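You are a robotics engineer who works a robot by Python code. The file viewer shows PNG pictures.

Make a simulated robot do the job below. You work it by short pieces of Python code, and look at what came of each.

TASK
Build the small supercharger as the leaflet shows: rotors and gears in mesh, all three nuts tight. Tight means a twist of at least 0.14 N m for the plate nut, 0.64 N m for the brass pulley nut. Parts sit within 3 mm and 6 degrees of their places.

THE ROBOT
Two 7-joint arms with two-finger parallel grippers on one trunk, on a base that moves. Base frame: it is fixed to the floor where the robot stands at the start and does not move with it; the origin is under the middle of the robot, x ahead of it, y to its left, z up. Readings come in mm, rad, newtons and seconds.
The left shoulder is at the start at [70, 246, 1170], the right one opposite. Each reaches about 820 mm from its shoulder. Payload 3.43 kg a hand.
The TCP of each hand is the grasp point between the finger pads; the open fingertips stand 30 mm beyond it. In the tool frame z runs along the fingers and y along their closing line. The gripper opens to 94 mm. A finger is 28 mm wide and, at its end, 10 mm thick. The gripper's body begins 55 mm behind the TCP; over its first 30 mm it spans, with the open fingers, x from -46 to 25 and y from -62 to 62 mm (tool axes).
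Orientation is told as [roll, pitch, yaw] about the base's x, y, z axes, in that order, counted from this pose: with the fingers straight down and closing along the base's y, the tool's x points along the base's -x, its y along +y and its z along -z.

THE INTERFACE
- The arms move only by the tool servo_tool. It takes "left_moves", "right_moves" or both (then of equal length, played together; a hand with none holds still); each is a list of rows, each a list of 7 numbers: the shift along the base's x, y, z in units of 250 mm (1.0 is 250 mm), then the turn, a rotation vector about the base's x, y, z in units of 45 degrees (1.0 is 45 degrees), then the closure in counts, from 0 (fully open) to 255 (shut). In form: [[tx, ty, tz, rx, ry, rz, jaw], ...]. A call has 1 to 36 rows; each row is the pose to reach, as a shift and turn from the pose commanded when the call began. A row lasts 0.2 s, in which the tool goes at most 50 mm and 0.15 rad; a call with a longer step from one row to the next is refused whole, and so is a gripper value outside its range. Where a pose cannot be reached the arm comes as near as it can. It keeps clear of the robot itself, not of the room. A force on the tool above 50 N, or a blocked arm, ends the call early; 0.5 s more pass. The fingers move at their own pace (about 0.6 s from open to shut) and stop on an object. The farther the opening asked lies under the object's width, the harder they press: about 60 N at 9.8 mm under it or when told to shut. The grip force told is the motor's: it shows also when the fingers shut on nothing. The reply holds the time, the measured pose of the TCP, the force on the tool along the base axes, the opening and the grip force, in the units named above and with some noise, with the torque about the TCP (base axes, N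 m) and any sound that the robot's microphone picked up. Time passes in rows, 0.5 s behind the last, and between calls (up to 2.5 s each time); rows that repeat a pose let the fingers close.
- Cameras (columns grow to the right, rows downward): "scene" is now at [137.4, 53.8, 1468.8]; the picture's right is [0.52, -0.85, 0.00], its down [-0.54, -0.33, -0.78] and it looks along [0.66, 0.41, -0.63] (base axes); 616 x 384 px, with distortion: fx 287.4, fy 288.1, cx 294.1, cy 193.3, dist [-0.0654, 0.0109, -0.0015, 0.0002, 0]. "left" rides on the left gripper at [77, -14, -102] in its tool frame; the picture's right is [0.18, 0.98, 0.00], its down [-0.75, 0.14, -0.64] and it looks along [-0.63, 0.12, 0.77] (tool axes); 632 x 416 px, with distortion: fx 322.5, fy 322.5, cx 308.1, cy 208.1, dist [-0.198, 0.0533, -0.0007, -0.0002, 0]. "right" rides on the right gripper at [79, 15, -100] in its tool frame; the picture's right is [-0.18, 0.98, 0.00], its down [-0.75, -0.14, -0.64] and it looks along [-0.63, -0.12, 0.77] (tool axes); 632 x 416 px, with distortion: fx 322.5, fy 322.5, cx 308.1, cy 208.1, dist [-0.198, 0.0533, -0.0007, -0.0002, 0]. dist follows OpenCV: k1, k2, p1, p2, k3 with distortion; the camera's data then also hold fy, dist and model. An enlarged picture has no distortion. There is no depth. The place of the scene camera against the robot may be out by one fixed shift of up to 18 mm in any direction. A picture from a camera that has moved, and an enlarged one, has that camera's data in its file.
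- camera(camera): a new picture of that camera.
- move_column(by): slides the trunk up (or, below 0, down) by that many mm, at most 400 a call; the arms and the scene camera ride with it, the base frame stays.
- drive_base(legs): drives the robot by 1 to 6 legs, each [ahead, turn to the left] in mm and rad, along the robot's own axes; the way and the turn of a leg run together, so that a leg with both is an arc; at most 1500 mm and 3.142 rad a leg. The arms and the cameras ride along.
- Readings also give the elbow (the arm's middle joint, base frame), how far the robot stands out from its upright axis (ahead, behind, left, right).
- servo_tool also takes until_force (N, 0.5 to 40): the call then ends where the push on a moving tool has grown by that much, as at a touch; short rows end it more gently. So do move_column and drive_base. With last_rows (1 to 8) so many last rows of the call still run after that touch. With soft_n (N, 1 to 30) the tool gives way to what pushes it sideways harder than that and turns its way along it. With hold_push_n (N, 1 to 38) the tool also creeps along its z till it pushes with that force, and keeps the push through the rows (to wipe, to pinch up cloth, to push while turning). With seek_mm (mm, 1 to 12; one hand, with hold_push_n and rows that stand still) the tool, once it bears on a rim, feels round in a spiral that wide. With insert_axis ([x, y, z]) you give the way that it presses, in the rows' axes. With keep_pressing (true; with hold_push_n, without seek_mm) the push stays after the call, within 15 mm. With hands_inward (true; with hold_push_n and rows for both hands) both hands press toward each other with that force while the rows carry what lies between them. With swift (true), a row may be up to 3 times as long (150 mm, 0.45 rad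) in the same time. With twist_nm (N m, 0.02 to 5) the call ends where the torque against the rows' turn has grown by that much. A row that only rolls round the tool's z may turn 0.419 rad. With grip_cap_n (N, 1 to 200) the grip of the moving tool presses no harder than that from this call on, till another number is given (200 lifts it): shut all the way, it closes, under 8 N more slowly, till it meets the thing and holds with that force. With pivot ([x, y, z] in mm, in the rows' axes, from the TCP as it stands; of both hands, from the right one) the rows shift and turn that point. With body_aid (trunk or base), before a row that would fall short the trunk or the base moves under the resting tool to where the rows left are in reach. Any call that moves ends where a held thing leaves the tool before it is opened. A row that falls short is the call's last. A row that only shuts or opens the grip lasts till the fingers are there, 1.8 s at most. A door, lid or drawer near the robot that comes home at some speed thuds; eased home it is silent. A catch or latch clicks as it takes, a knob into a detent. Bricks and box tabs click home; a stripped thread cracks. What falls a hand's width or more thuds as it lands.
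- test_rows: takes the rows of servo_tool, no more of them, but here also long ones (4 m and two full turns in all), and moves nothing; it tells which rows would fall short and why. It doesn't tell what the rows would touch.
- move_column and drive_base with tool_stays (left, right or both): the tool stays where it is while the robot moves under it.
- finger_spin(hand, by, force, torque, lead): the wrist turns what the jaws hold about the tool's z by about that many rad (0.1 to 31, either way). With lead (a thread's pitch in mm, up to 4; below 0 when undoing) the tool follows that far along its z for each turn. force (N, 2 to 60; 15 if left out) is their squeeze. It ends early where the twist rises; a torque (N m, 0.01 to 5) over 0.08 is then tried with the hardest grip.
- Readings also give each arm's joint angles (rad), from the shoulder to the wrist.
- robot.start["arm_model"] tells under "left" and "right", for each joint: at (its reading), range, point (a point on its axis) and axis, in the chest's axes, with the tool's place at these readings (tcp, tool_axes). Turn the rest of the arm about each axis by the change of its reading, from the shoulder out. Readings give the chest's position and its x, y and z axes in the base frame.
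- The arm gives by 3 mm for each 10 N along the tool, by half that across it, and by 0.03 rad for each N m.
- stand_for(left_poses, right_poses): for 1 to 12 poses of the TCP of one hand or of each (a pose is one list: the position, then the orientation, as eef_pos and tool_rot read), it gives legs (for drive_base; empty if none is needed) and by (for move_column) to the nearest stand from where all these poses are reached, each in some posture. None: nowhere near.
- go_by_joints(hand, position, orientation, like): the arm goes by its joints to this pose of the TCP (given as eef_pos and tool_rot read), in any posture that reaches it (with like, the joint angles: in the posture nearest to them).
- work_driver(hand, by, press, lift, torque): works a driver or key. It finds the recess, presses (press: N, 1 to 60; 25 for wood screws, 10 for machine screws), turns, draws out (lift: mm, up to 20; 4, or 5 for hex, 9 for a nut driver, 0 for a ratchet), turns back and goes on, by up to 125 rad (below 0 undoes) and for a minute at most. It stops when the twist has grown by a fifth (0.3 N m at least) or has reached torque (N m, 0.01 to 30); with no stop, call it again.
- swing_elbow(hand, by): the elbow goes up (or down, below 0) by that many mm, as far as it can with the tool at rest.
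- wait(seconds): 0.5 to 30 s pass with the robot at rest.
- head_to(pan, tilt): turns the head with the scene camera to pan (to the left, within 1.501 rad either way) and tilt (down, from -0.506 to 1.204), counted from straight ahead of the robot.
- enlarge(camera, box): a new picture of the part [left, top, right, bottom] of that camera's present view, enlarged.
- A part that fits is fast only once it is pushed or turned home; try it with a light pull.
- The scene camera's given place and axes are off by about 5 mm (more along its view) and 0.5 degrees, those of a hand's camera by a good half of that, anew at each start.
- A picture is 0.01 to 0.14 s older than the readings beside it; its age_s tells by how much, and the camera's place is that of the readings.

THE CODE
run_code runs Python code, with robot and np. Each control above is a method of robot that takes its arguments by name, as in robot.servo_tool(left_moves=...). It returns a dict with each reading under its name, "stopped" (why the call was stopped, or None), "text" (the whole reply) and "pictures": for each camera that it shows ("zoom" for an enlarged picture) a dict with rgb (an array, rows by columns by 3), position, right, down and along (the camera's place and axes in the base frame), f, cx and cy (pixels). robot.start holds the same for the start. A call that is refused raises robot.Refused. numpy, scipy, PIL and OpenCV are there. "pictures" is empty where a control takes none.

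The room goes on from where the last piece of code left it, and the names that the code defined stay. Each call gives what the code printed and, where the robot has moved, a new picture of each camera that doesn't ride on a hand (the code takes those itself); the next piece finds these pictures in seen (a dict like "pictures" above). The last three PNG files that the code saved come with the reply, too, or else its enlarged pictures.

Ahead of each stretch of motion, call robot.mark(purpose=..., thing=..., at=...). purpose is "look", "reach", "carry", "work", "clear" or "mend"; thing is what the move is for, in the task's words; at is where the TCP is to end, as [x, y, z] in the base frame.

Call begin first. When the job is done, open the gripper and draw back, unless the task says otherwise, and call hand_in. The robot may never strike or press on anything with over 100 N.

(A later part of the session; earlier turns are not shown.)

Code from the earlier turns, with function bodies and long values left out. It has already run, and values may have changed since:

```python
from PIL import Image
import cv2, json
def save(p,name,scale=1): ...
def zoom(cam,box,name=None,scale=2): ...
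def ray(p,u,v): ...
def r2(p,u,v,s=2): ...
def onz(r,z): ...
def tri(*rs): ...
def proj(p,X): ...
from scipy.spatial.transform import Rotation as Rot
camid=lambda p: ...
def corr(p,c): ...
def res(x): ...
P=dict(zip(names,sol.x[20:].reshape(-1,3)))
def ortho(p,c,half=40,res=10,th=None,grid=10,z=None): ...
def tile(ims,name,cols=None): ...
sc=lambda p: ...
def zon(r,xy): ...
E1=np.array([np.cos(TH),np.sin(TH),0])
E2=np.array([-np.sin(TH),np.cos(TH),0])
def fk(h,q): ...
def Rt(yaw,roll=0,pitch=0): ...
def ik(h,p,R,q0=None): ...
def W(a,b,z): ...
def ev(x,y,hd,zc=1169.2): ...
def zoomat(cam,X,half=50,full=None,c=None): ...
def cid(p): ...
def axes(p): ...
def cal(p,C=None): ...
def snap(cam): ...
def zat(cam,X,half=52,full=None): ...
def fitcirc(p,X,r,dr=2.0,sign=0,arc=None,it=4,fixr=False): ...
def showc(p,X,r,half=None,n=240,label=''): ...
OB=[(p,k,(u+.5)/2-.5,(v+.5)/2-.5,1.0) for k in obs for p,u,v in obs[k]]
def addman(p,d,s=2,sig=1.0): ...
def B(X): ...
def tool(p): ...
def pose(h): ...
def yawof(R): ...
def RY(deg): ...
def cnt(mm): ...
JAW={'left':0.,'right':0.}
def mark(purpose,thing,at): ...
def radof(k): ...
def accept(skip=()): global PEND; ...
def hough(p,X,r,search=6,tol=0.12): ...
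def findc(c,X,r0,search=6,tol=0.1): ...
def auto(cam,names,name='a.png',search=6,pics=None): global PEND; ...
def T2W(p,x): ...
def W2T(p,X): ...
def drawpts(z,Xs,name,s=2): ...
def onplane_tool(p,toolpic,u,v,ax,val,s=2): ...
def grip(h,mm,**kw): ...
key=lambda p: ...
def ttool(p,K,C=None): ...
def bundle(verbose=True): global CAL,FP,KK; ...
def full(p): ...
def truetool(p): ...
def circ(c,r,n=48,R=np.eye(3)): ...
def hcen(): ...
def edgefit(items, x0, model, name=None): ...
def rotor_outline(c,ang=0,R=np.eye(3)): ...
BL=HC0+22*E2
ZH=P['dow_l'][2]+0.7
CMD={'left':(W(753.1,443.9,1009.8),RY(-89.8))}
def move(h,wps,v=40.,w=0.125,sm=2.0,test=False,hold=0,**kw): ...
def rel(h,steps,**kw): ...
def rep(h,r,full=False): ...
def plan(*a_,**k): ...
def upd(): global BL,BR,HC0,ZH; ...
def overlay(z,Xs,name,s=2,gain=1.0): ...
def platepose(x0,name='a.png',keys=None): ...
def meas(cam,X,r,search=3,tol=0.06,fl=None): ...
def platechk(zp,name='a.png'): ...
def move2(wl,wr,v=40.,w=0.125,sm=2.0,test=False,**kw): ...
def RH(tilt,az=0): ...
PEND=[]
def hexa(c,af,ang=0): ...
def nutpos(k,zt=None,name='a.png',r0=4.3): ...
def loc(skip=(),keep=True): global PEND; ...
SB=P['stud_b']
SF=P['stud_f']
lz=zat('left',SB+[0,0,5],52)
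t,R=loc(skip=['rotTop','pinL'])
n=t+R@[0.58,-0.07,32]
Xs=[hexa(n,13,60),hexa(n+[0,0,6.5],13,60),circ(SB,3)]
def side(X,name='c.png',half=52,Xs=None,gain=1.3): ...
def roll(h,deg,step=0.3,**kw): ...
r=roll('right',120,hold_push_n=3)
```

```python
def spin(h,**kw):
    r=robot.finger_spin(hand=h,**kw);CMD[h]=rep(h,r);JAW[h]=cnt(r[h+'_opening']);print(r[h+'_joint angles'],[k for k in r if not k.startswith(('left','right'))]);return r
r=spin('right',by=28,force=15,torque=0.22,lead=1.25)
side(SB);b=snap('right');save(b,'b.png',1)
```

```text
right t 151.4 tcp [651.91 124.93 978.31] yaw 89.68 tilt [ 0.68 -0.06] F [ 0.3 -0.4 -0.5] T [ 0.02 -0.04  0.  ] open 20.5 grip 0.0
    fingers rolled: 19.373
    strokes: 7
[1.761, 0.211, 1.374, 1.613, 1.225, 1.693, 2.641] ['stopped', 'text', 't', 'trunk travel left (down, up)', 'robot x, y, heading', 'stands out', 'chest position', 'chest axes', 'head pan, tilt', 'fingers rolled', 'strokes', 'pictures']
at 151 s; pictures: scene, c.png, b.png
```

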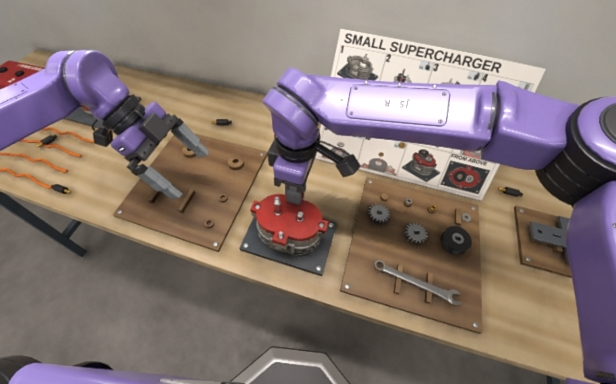

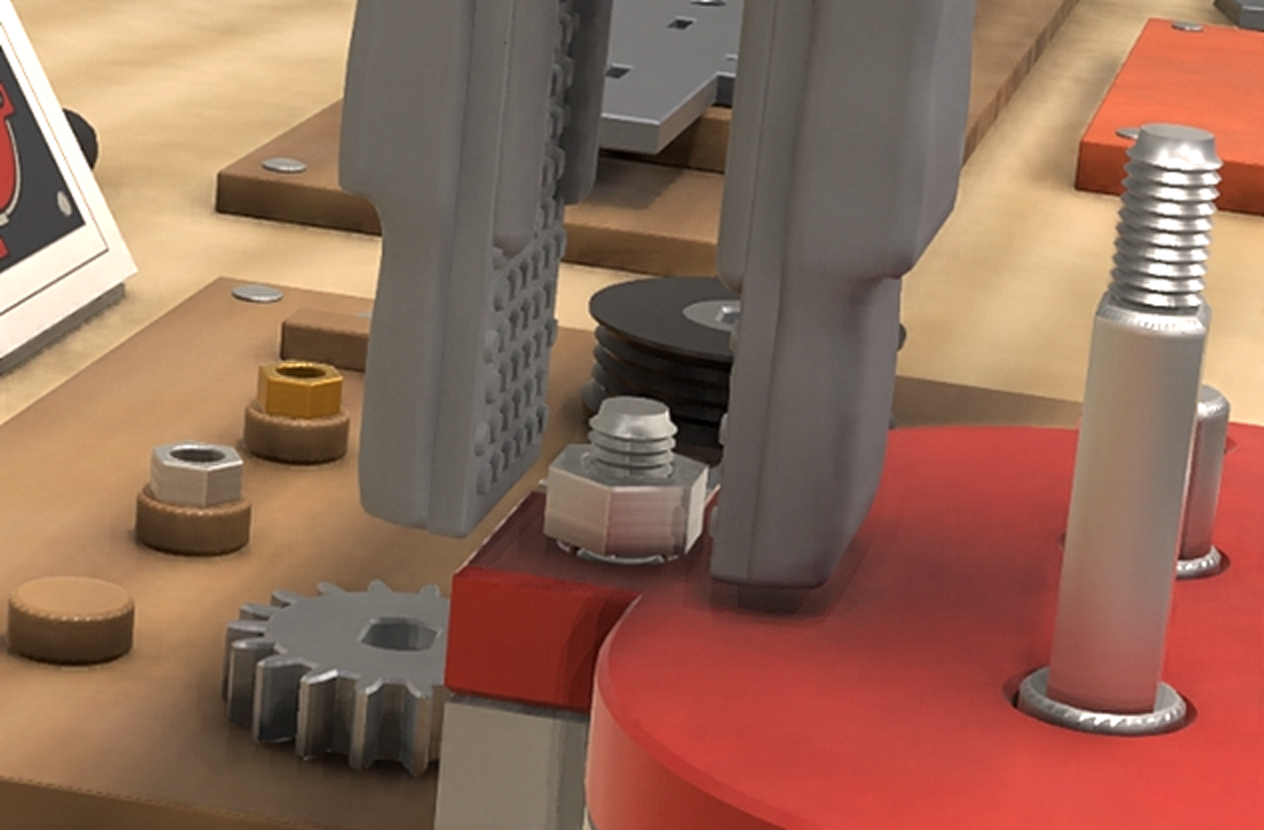

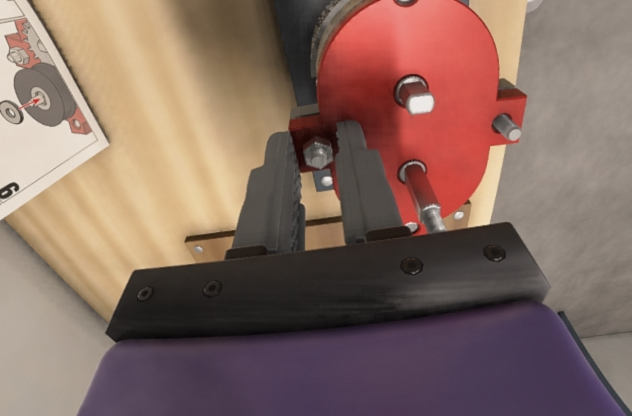

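```python
print(r['stopped']);print(r['text'][-400:])
auto('right',['stud_b','stud_f','rotTop','A_fr','A_br','B_bl'],search=3);t,R=loc(skip=['rotTop'])
ZP=ZH+12;print(ZP)
side(SB,Xs=[hexa(SB*[1,1,0]+[0,0,ZP],13,10),circ(SB*[1,1,0]+[0,0,ZP],5.5),circ(SB,3)],half=30)
```

```text
None
, 0.211, 1.374, 1.613, 1.225, 1.693, 2.641]
right_elbow: [653.6, -27.6, 1218.3]
trunk travel left (down, up): [-752.0, 88.0]
robot x, y, heading: [212.4, 54.8, 0.49]
stands out: [522.0, 272.0, 585.0, 341.0]
chest position: [210.8, 53.4, 1169.9]
chest axes: [[0.8823, 0.4706, -0.0002], [-0.4706, 0.8823, -0.0002], [0.0001, 0.0003, 1.0]]
head pan, tilt: [0.099, 0.977]
fingers rolled: 19.373
strokes: 7
stud_b d [0.73 0.21] r 2.94 s 0.65
stud_f d [1.69 0.17] r 2.93 s 0.89
rotTop d [-2.14 -2.15] r 2.95 s 0.13
A_fr d [1.38 0.69] r 4.88 s 0.87
A_br d [0.35 0.64] r 4.97 s 0.65
B_bl d [0.78 0.72] r 4.88 s 0.81
true tcp [651.07 124.   979.55] yaw 89.68 tilt [ 0.64 -0.24] res 0.7
947.4625033946213
at 151 s; pictures: a.png, c.png
```

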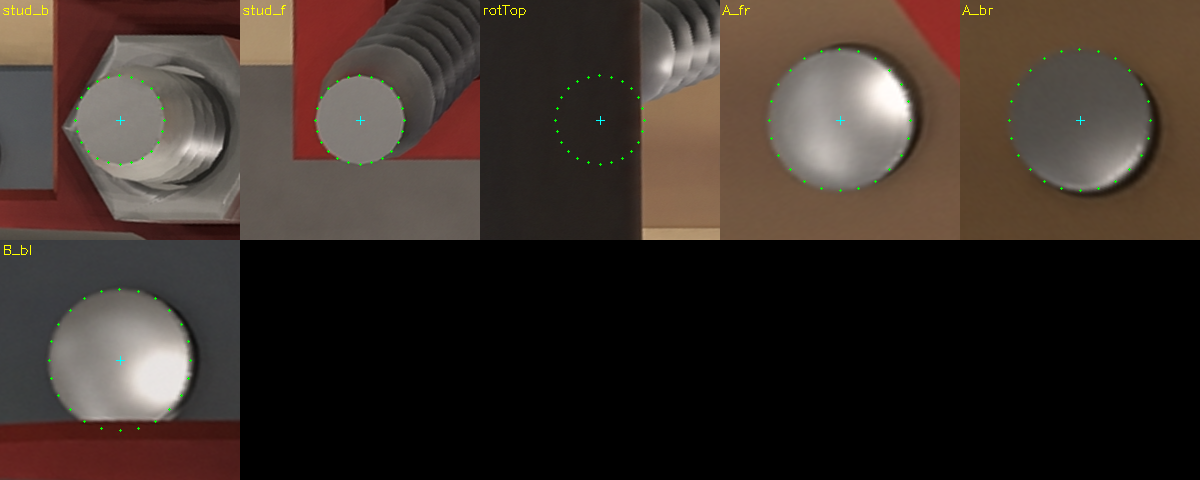

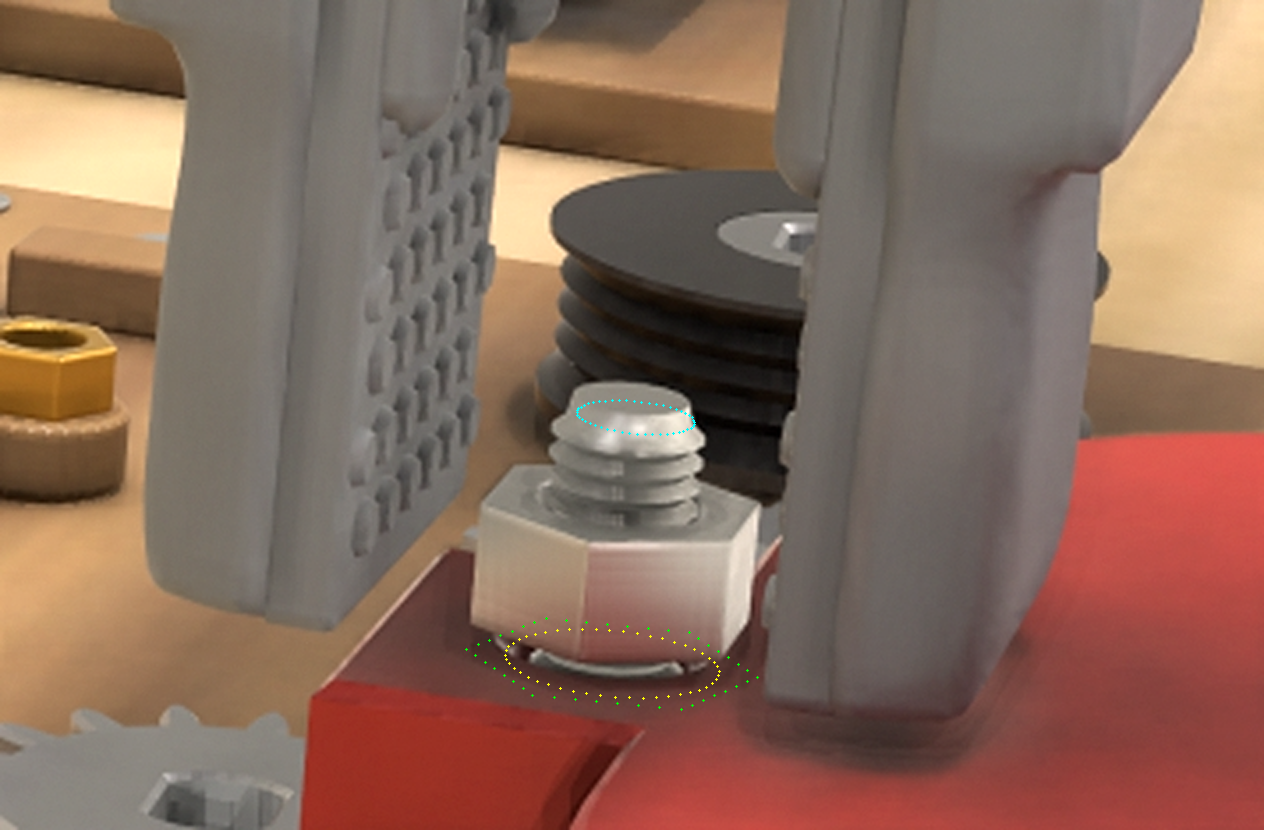

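```python
r=spin('right',by=14,force=15,torque=0.22,lead=1.25);print(r['stopped'])
side(SB,half=40)
```

```text
right t 198.9 tcp [651.13 123.87 977.41] yaw 150.74 tilt [ 0.18 -0.66] F [ 1.12 -0.43  0.8 ] T [-0.02 -0.   -0.04] open 20.9 grip 0.0
    fingers rolled: 6.405
    strokes: 7
    stopped: the twist at the wrist rose to the torque asked for
[1.803, 0.194, 1.323, 1.6, 1.295, 1.649, 1.581] ['stopped', 'text', 't', 'trunk travel left (down, up)', 'robot x, y, heading', 'stands out', 'chest position', 'chest axes', 'head pan, tilt', 'fingers rolled', 'strokes', 'pictures']
the twist at the wrist rose to the torque asked for
at 199 s; pictures: scene, c.png
```

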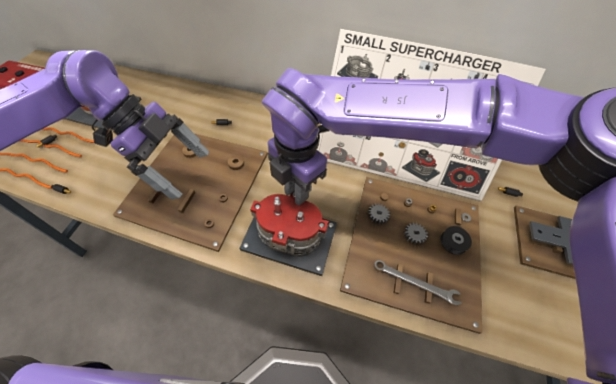

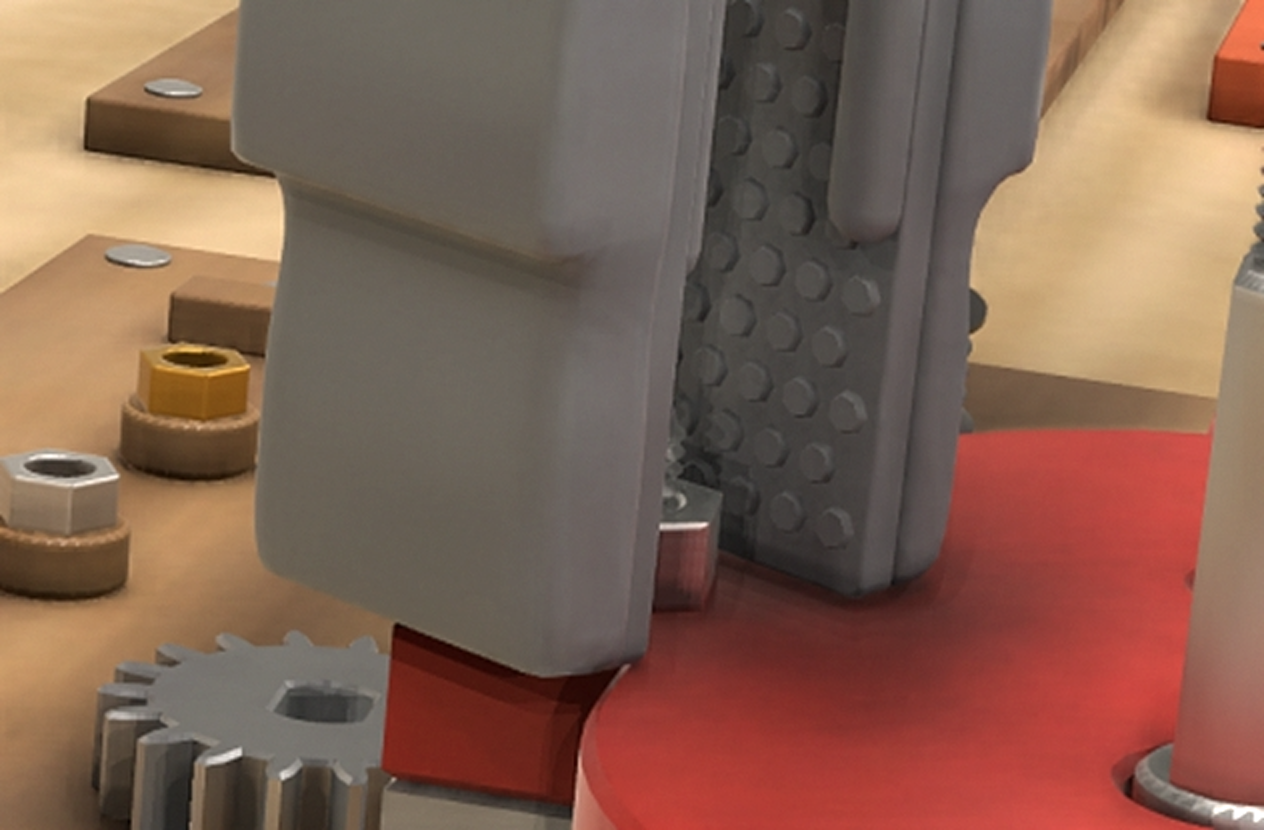

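```python
def hexang(c,X,af=13.):
    # angle of the hexagon's corners (bench frame, mod 60) and its centre
    res=20;half=10;im=ortho(c,X,half,res,grid=0).astype(np.float32);im=cv2.GaussianBlur(im,(0,0),1.5)
    gx=cv2.Sobel(im,cv2.CV_32F,1,0);gy=cv2.Sobel(im,cv2.CV_32F,0,1);n=im.shape[0];best=[]
    for ang in np.arange(0,60,0.5):
        sc_=0
        for k in range(6):
            a_=np.radians(ang+30+60*k);nn=np.array([-np.sin(a_),-np.cos(a_)]);tt=np.array([nn[1],-nn[0]]);m=0
            for rr in np.arange(af/2-0.5,af/2+0.3,0.1):
                q=n/2-.5+res*(rr*nn+np.linspace(-3,3,25)[:,None]*tt);i=np.round(q).astype(int)
                m=max(m,np.linalg.norm((gx[i[:,1],i[:,0]]*nn[0]+gy[i[:,1],i[:,0]]*nn[1]).mean(0)))
            sc_+=np.sqrt(m)
        best.append((sc_,ang))
    return max(best)[1]
def nutlook(S,ztop,name='a.png',rtop=3.0):
    fl=snap('right');t_,R_=tool(fl);z=zat('right',S*[1,1,0]+[0,0,ztop+2],52,fl);c=cal(z)
    X,rr,s=findc(c,S,rtop,3,0.08);Xn=np.r_[X[:2],ztop];ang=hexang(c,Xn)
    im=ortho(c,Xn,16,20,grid=0).copy()
    for q in hexa(np.zeros(3),13,ang):cv2.circle(im,(int(320-20*q@E2),int(320-20*q@E1)),1,(0,255,0),-1)
    Image.fromarray(im).save(name);d=(yawof(R_)-ang+30)%60-30
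    print('stud in tool',(X-t_)@R_,'s %.2f'%s,'nut angle',ang,'hand - nut %.1f'%d);return ang,d,(X-t_)
ang,d,off=nutlook(SB,ZP+6.5)
```

```text
stud in tool [-0.39  0.54 16.78] s 0.66 nut angle 33.0 hand - nut -2.3
at 199 s; pictures: a.png
```

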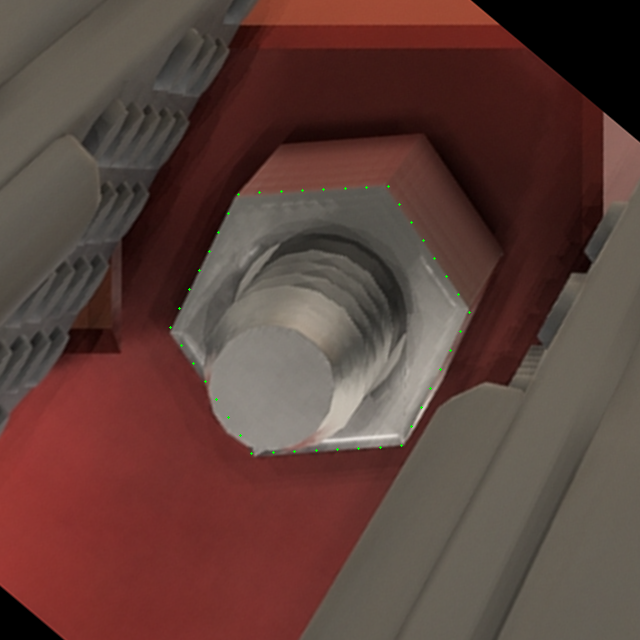

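```python
r=robot.servo_tool(right_moves=[[0,0,0,0,0,0,255]]*4);JAW['right']=255.;rep('right',r)
ang,d,off=nutlook(SB,ZP+6.5)
```

```text
right t 200.1 tcp [651.4  123.85 976.07] yaw 151.11 tilt [ 0.23 -0.66] F [-0.32 -0.01 -0.4 ] T [-0.02  0.08  0.17] open 11.9 grip 59.7
    right joints allow a turn about the tool's z of: [1.396, -4.538]
stud in tool [ 0.46  0.16 15.44] s 0.61 nut angle 28.0 hand - nut 3.1
at 200 s; pictures: scene, a.png
```

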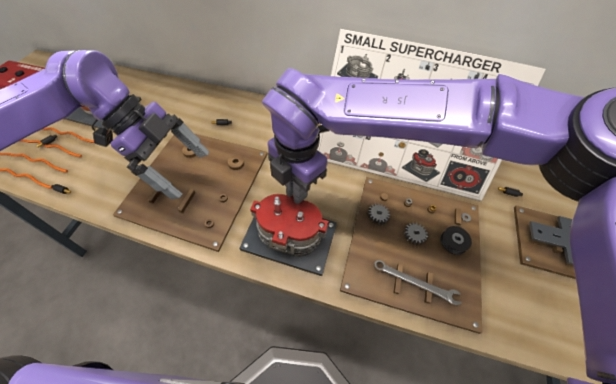

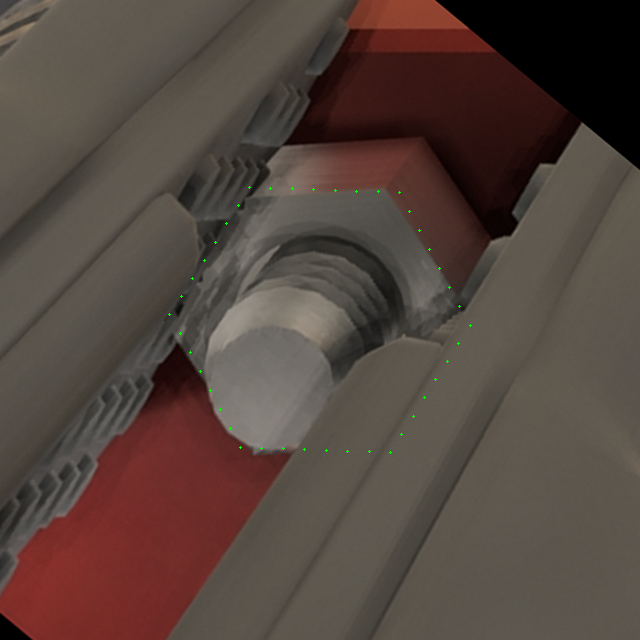

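```python
CMD['right']=(W(651.1,123.7,978.3),CMD['right'][1])
p0=CMD['right'][0]
mark('clear','first plate nut',p0+[0,0,30])
r=move('right',[(p0,None,cnt(22)),(p0+[0,0,6],None,None,6)],sm=1)
g=P['nut2']+[0,0,24.3]
mark('reach','second plate nut',g)
r=move('right',[(p0+[0,0,28],None,None,22),(p0+W(50,-70,30),RY(165),None),(g+W(-5,5,55),RY(180),None),(g+[0,0,14],None,None,25),(g,None,None,8)])
b=snap('right');auto('right',['nut2','brass','C_bl','pulley'],search=3);t,R=loc();print('nut in tool',(P['nut2']-t)@R)
side(SB,half=52)
```

```text
right t 201.2 tcp [651.43 124.52 983.59] yaw 150.53 tilt [ 0.29 -0.67] F [0.18 0.26 0.2 ] T [-0.01  0.05 -0.03] open 21.9 grip 0.1
    right joints allow a turn about the tool's z of: [1.396, -4.538]
   cmd [651.1 123.7 984.3] yaw 150.74
right t 204.2 tcp [ 765.38 -112.18  899.3 ] yaw -180.17 tilt [0.04 0.22] F [ 0.26 -0.91 -0.1 ] T [-0.02  0.02  0.01] open 21.9 grip 0.0
    right joints allow a turn about the tool's z of: [2.443, -3.665]
   cmd [ 765.15 -111.5   898.83] yaw -180.00
nut2 d [-1.33  0.69] r 4.36 s 0.94
brass d [-1.24  0.71] r 4.37 s 0.88
C_bl d [-1.39  0.53] r 4.87 s 0.85
pulley d [-1.29  0.3 ] r 11.59 s 0.35
true tcp [ 766.62 -112.86  899.24] yaw -180.28 tilt [0.11 0.26] res 0.8
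nut in tool [-1.52 -1.23 24.72]
at 204 s; pictures: scene, a.png, c.png
```

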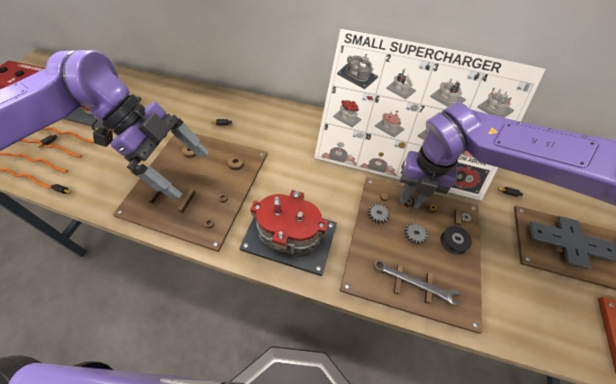

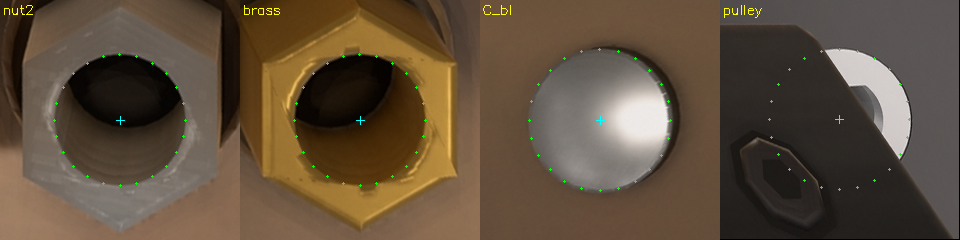

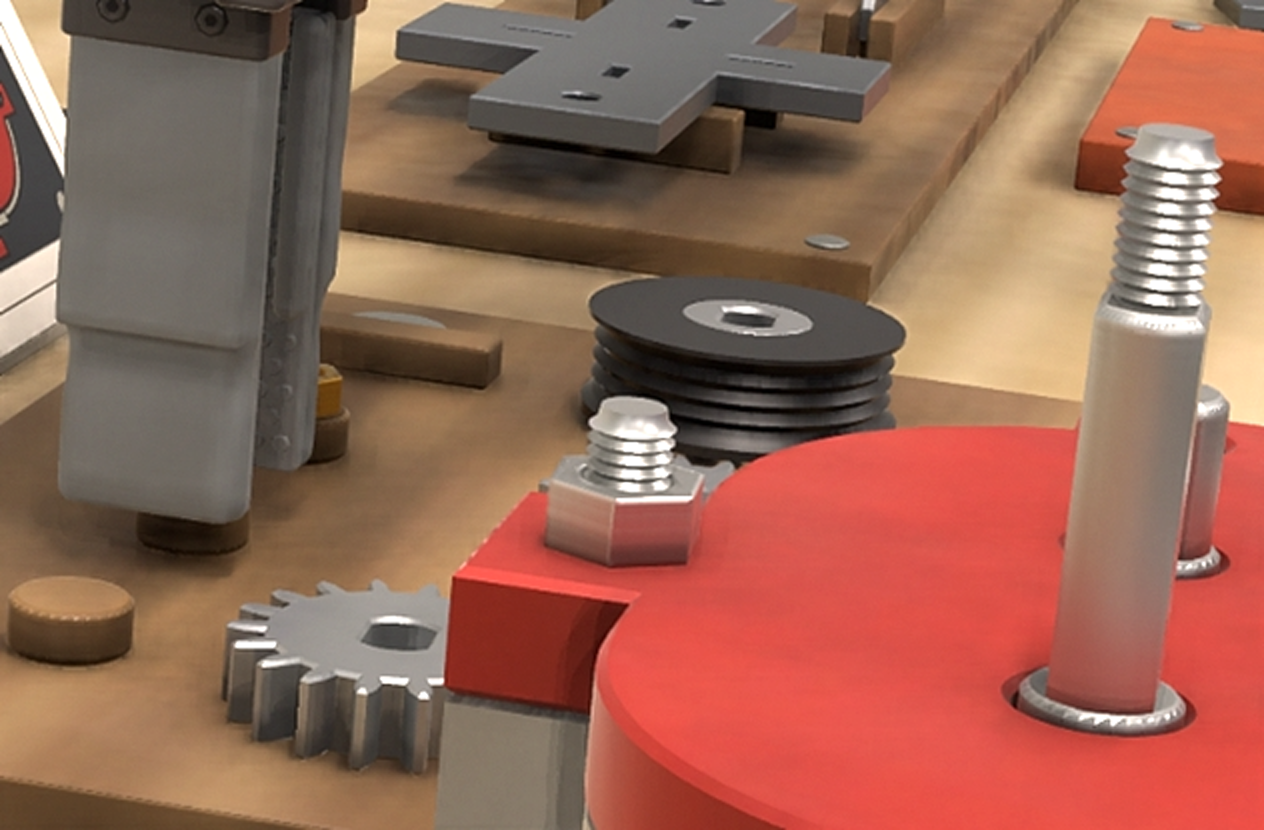

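```python
r=rel('right',[((-1.3,1.1,0),None,None,0.9),((-1.3,1.1,0),None,cnt(8.5))],sm=1,hold=2)
b=snap('right');auto('right',['nut2','brass','C_bl'],search=3);nz=PEND[0];t,R=loc(skip=['nut2'])
nt=(onz(ray(full(nz[0]),nz[2],nz[3]),P['nut2'][2])-t)@R;print('nut in tool',nt)
CMD['right']=((CMD['right'][0]*0.5+t*0.5),RY(180))
mark('carry','second plate nut',SF+[0,0,23])
p0=CMD['right'][0];tg=SF+[0,0,nt[2]+6.5+5]-RY(240)@[nt[0],nt[1],0]
wps=[(p0+[0,0,10],None,None,5),(p0+W(-20,15,90),RY(190),None,30),(tg+W(0,-45,22),RY(235),None),(tg+[0,0,10],RY(240),None,20),(tg,None,None,8)]
move('right',wps,test=True)
r=move('right',wps);print(r['right_joint angles'])
b=snap('right');save(b,'b.png',2);side(SF)
nutpos('nut2',nt[2],name='a.png')
```

```text
right t 205.9 tcp [ 763.13 -110.25  897.21] yaw -180.22 tilt [0.11 0.23] F [-0.63 -0.75  1.3 ] T [-0.01 -0.02 -0.01] open 12.3 grip 24.5
    right joints allow a turn about the tool's z of: [2.443, -3.665]
   cmd [ 763.85 -110.4   898.83] yaw -180.00
nut2 d [-0.57  1.33] r 4.32 s 0.74
brass d [0.13 1.53] r 4.33 s 0.85
C_bl d [-0.36  0.28] r 4.83 s 0.85
true tcp [ 763.73 -111.34  898.4 ] yaw -180.23 tilt [0.11 0.2 ] res 0.1
nut in tool [ 0.71 -0.08 23.88]
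17 every row is in reach
right t 209.7 tcp [558.13 124.03 993.73] yaw -120.39 tilt [-0.21  0.16] F [-0.15  0.56  0.6 ] T [ 0.02  0.02 -0.02] open 12.3 grip 24.5
    right joints allow a turn about the tool's z of: [2.793, -3.316]
   cmd [559.07 122.7  995.99] yaw -120.00
[1.918, 0.175, 1.33, 1.859, 1.403, 1.557, 0.311]
nut in tool [ 0.67 -0.08 23.88] r 4.39 s 0.54
at 210 s; pictures: scene, b.png, c.png, a.png
```

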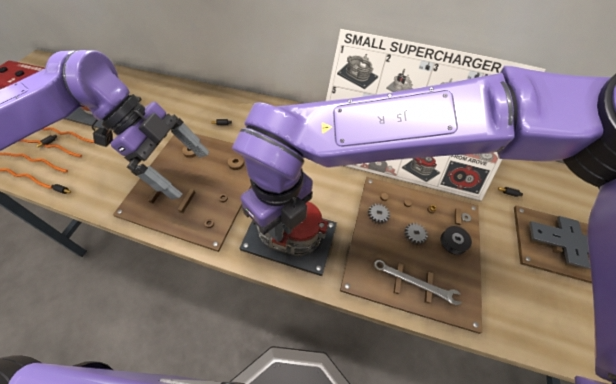

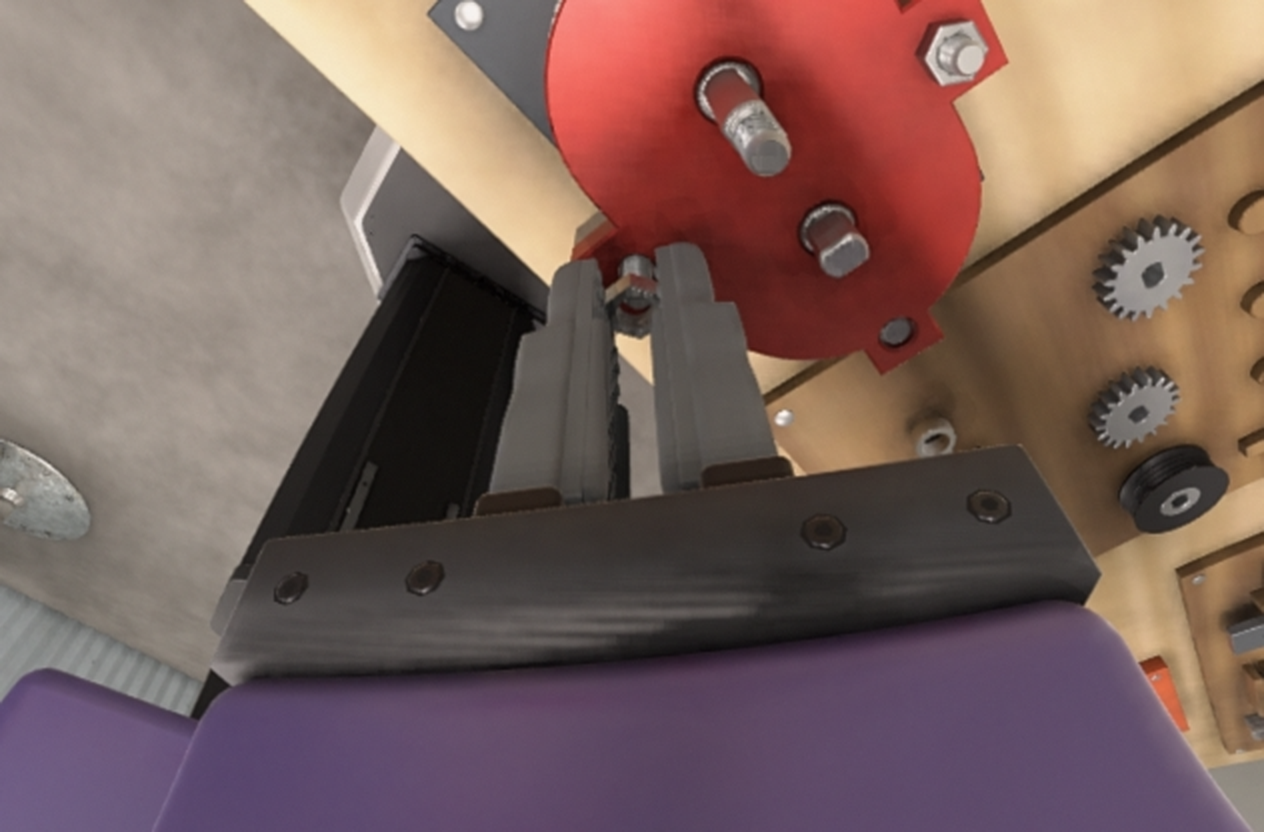

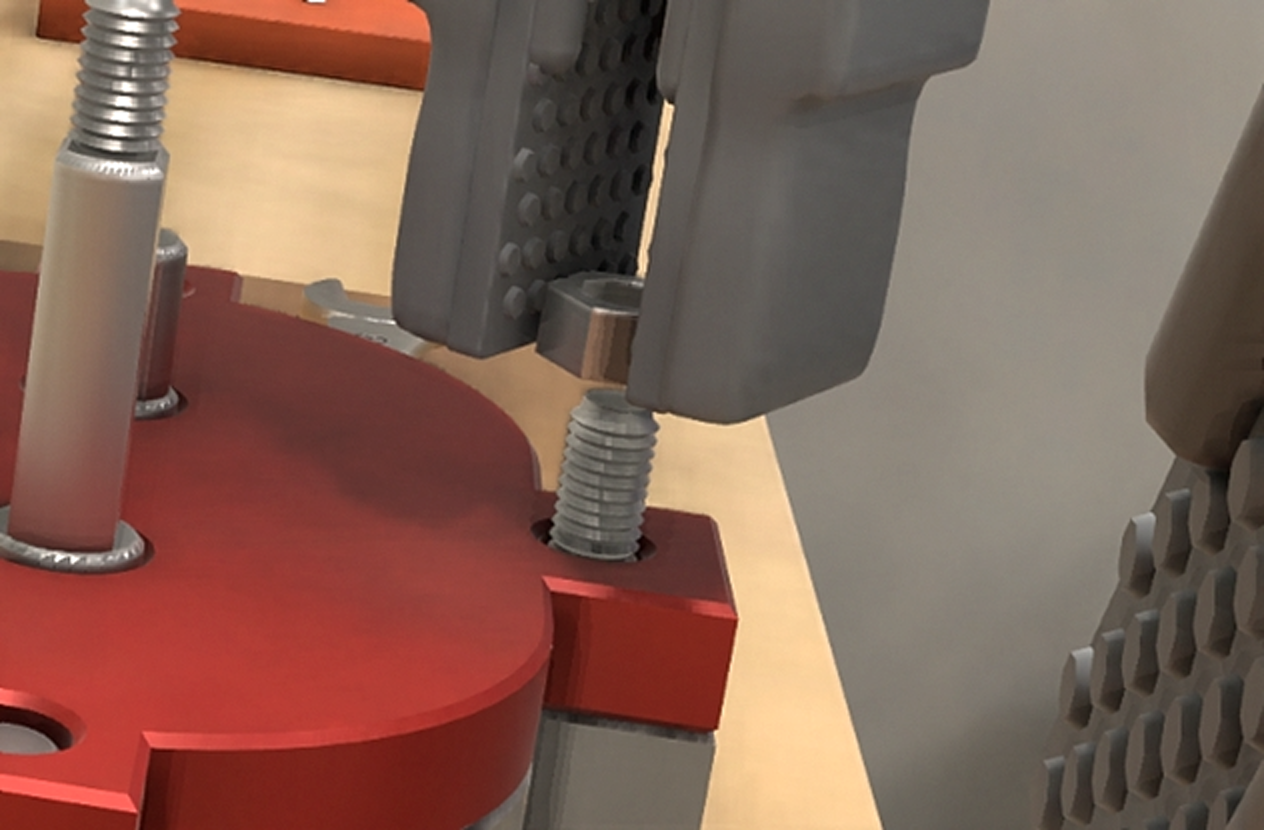

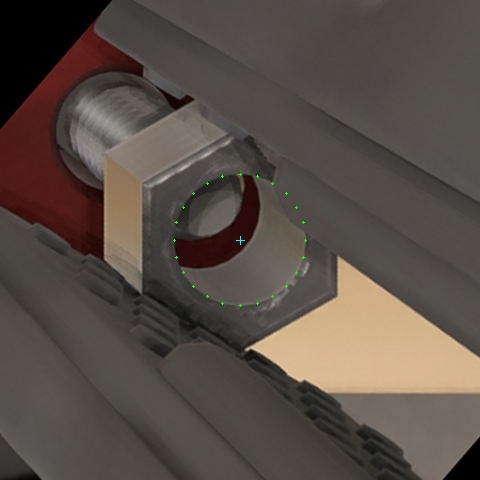

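```python
auto('right',['stud_b','stud_f','B_fl','C_fl','pulley','rotTop'],search=3);rt=[o for o in PEND if o[1]=='rotTop'];t,R=loc(skip=['rotTop'])
n=t+R@[0.67,-0.08,30.4];print('nut bottom - stud',B(n-SF))
```

```text
stud_b d [-1.65 -0.11] r 2.95 s 0.85
stud_f d [-1.43 -0.35] r 2.71 s 0.50
B_fl d [-1.24 -0.81] r 4.83 s 0.90
C_fl d [-1.51 -0.76] r 4.94 s 0.81
pulley d [-1.48 -1.4 ] r 11.90 s 0.91
rotTop d [-1.43  0.42] r 2.97 s 0.75
true tcp [559.59 124.35 994.15] yaw -120.38 tilt [-0.17  0.31] res 1.1
nut bottom - stud [0.42 1.78 3.14]
at 210 s; pictures: a.png
```

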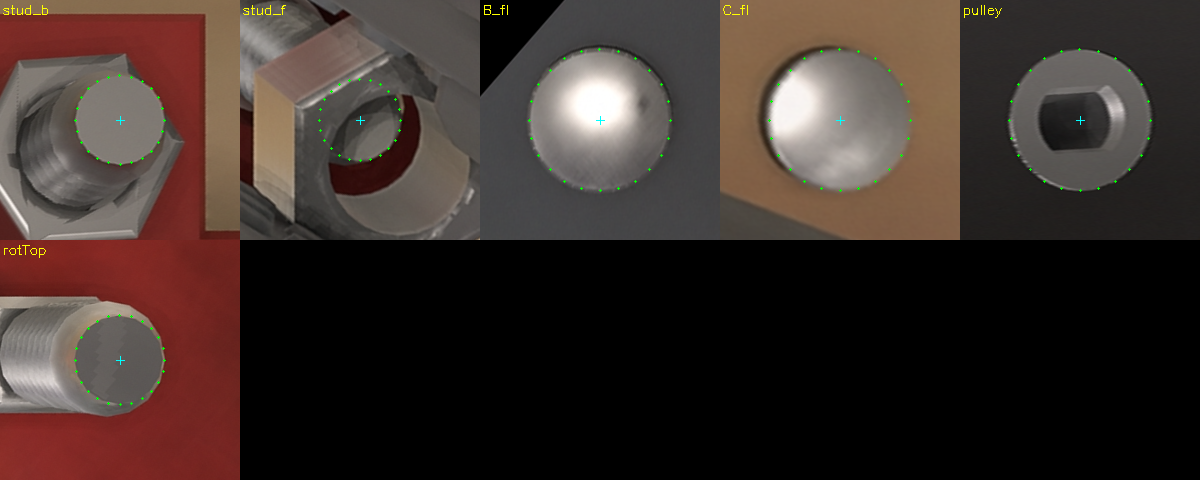

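```python
OB[:]=[o for o in OB if not(o[1]=='stud_f' and key(o[0])==key(b))]
r=rel('right',[((-0.4,-1.7,-0.8),None,None,1.0),((-0.4,-1.7,-15),None,None,1.8)],until_force=4,sm=1)
side(SF);b=snap('right');nutpos('nut1',23.9,name='a.png')
```

```text
right t 212.4 tcp [557.92 123.08 981.42] yaw -120.32 tilt [-0.2   0.26] F [-0.58  1.94  0.2 ] T [ 0.06  0.06 -0.01] open 12.3 grip 24.0
    right joints allow a turn about the tool's z of: [3.491, -3.316]
    stopped in row 11 (right hand): the force on the tool changed by as much as was asked; the commanded pose now lies on the row's line, as far along as the tool got
   cmd [558.67 121.   981.42] yaw -120.00
nut in tool [ 0.99 -0.05 23.9 ] r 3.96 s 0.60
at 212 s; pictures: scene, c.png, a.png
```

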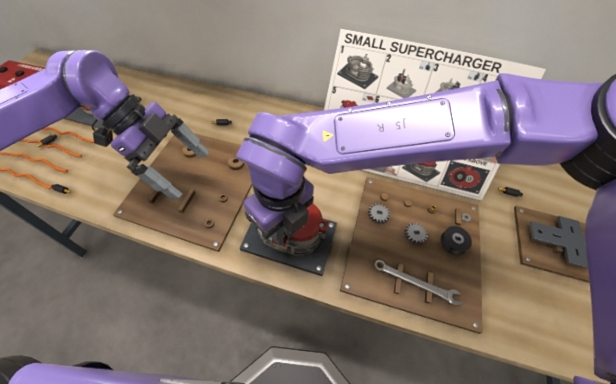

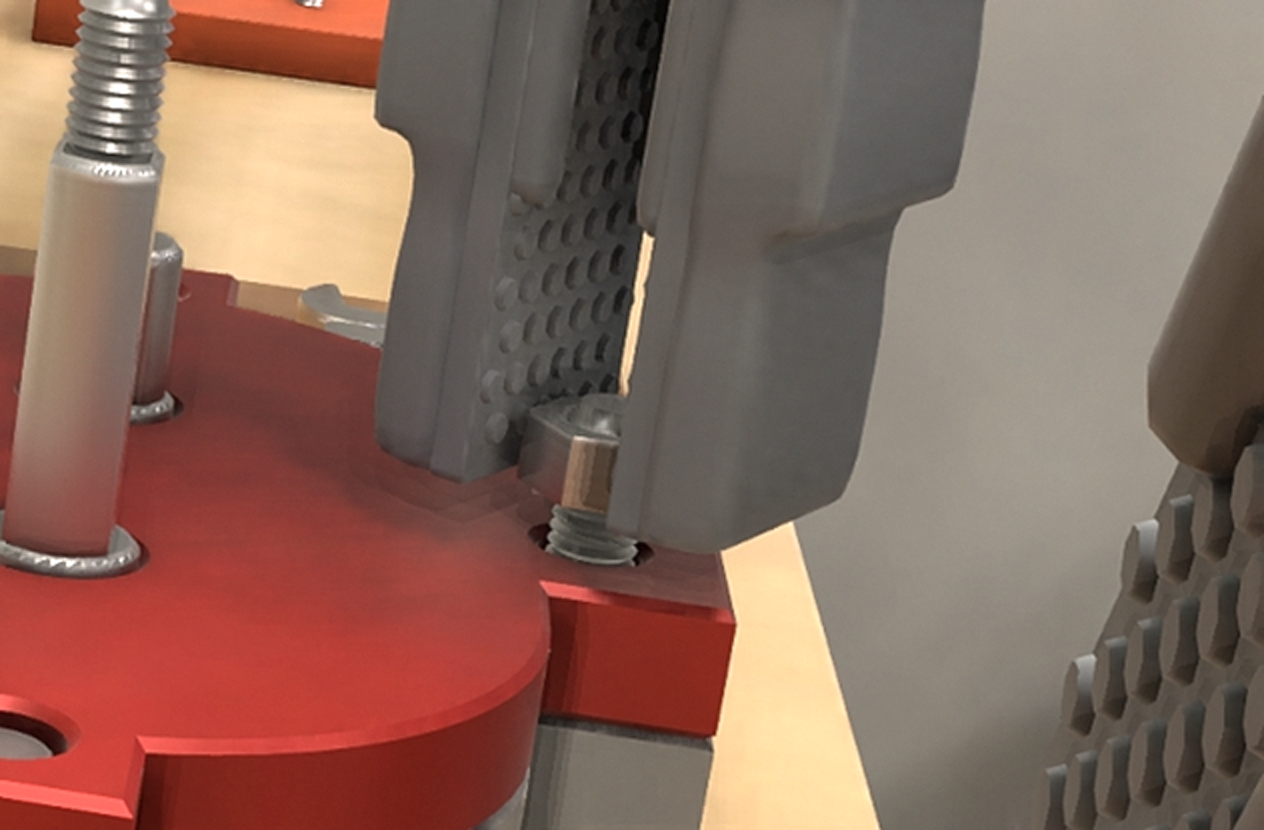

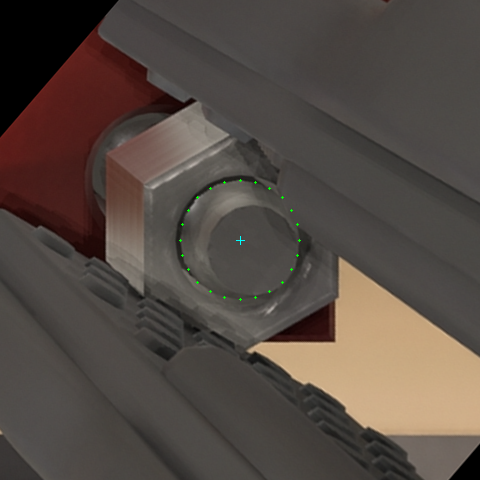

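```python
mark('work','second plate nut',SF*[1,1,0]+[0,0,978.5])
r=roll('right',120,hold_push_n=3)
r=spin('right',by=28,force=15,torque=0.22,lead=1.25);print(r['stopped'])
side(SF,half=40);b=snap('right');save(b,'b.png',1)
ang,d,off=nutlook(SF,ZP+7.5)
```

```text
right t 214.4 tcp [558.39 125.03 981.74] yaw 119.96 tilt [0.25 0.19] F [-2.72  7.87  3.1 ] T [0.19 0.08 0.05] open 12.3 grip 24.4
    right joints allow a turn about the tool's z of: [1.396, -5.411]
right t 277.5 tcp [561.1  123.55 976.58] yaw 58.40 tilt [ 0.1 -0.5] F [ 0.3 -0.4 -0.3] T [ 0.02 -0.02  0.01] open 20.9 grip 0.1
    fingers rolled: 19.897
    strokes: 7
[1.225, 0.159, 1.847, 1.857, 0.386, 2.398, 3.03] ['stopped', 'text', 't', 'trunk travel left (down, up)', 'robot x, y, heading', 'stands out', 'chest position', 'chest axes', 'head pan, tilt', 'fingers rolled', 'strokes', 'pictures']
None
stud in tool [ 0.42  0.83 15.96] s 0.90 nut angle 58.5 hand - nut -0.1
at 278 s; pictures: scene, c.png, b.png, a.png
```

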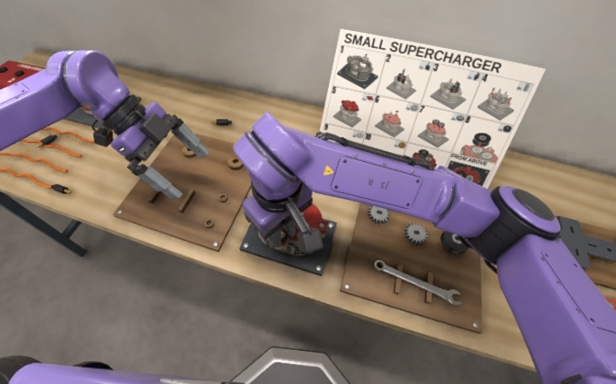

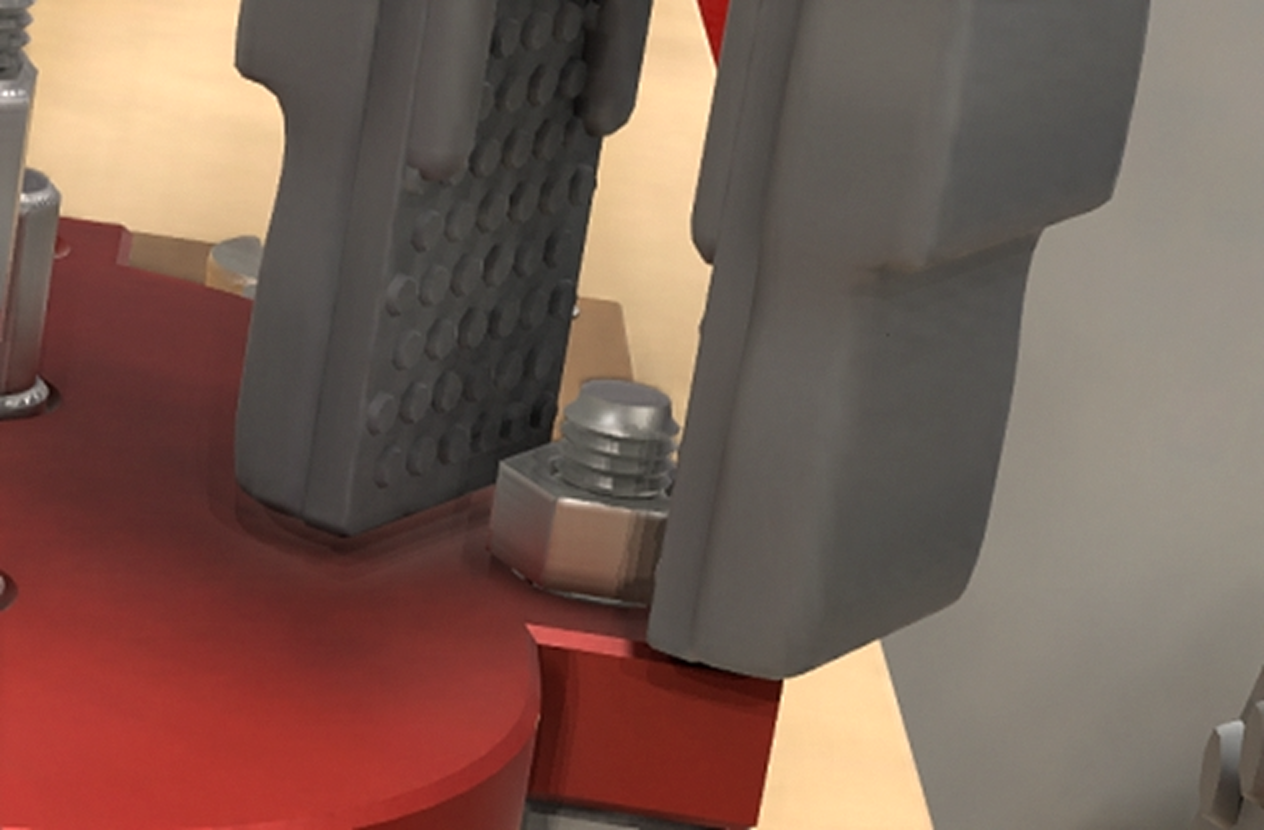

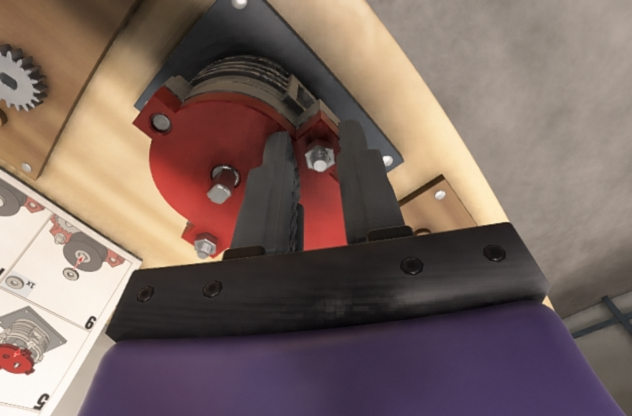

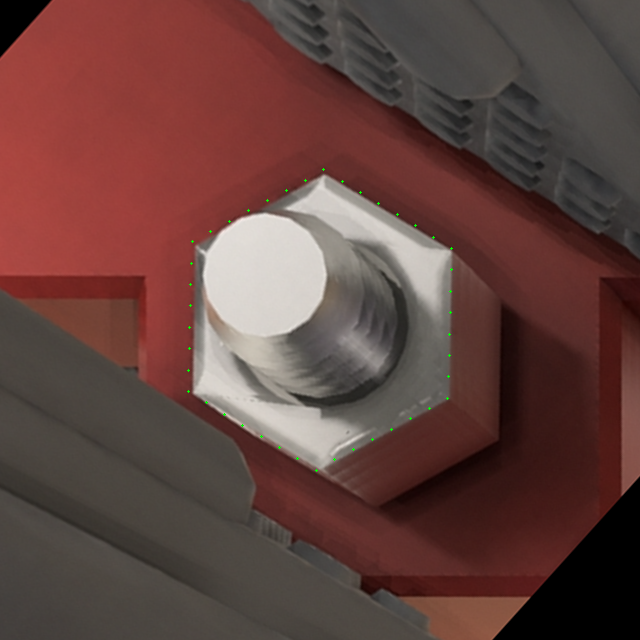

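```python
p0,R0_=CMD['right']
r=move('right',[(p0+np.r_[off[:2]*0.8,1.6],RY(yawof(R0_)+120),None)],w=0.145,sm=1)
ang,d,off=nutlook(SF,ZP+7.3)
r=spin('right',by=14,force=15,torque=0.23,lead=1.25);print(r['stopped'])
side(SF,half=40);ang,d,off=nutlook(SF,ZP+6.5,name='b.png')
```

```text
right t 281.3 tcp [557.8  122.4  980.05] yaw -181.21 tilt [ 0.14 -0.21] F [0.65 0.44 0.5 ] T [ 0.03 -0.02  0.01] open 20.9 grip 0.1
    right joints allow a turn about the tool's z of: [2.443, -4.363]
   cmd [560.39 123.5  978.18] yaw -181.60
stud in tool [ 0.81 -0.39 19.43] s 0.73 nut angle 58.5 hand - nut 0.3
right t 323.4 tcp [560.42 123.48 981.23] yaw 155.34 tilt [ 0.26 -0.33] F [-0.11 -0.38  0.2 ] T [-0.04  0.01  0.02] open 41.1 grip 0.0
    fingers rolled: 6.667
    strokes: 5
    stopped: the twist at the wrist rose to the torque asked for
[1.443, 0.202, 1.677, 1.859, 0.761, 2.086, 1.574] ['stopped', 'text', 't', 'trunk travel left (down, up)', 'robot x, y, heading', 'stands out', 'chest position', 'chest axes', 'head pan, tilt', 'fingers rolled', 'strokes', 'pictures']
the twist at the wrist rose to the torque asked for
stud in tool [-1.42  0.15 20.61] s 0.64 nut angle 34.0 hand - nut 1.3
at 323 s; pictures: scene, a.png, c.png, b.png
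```

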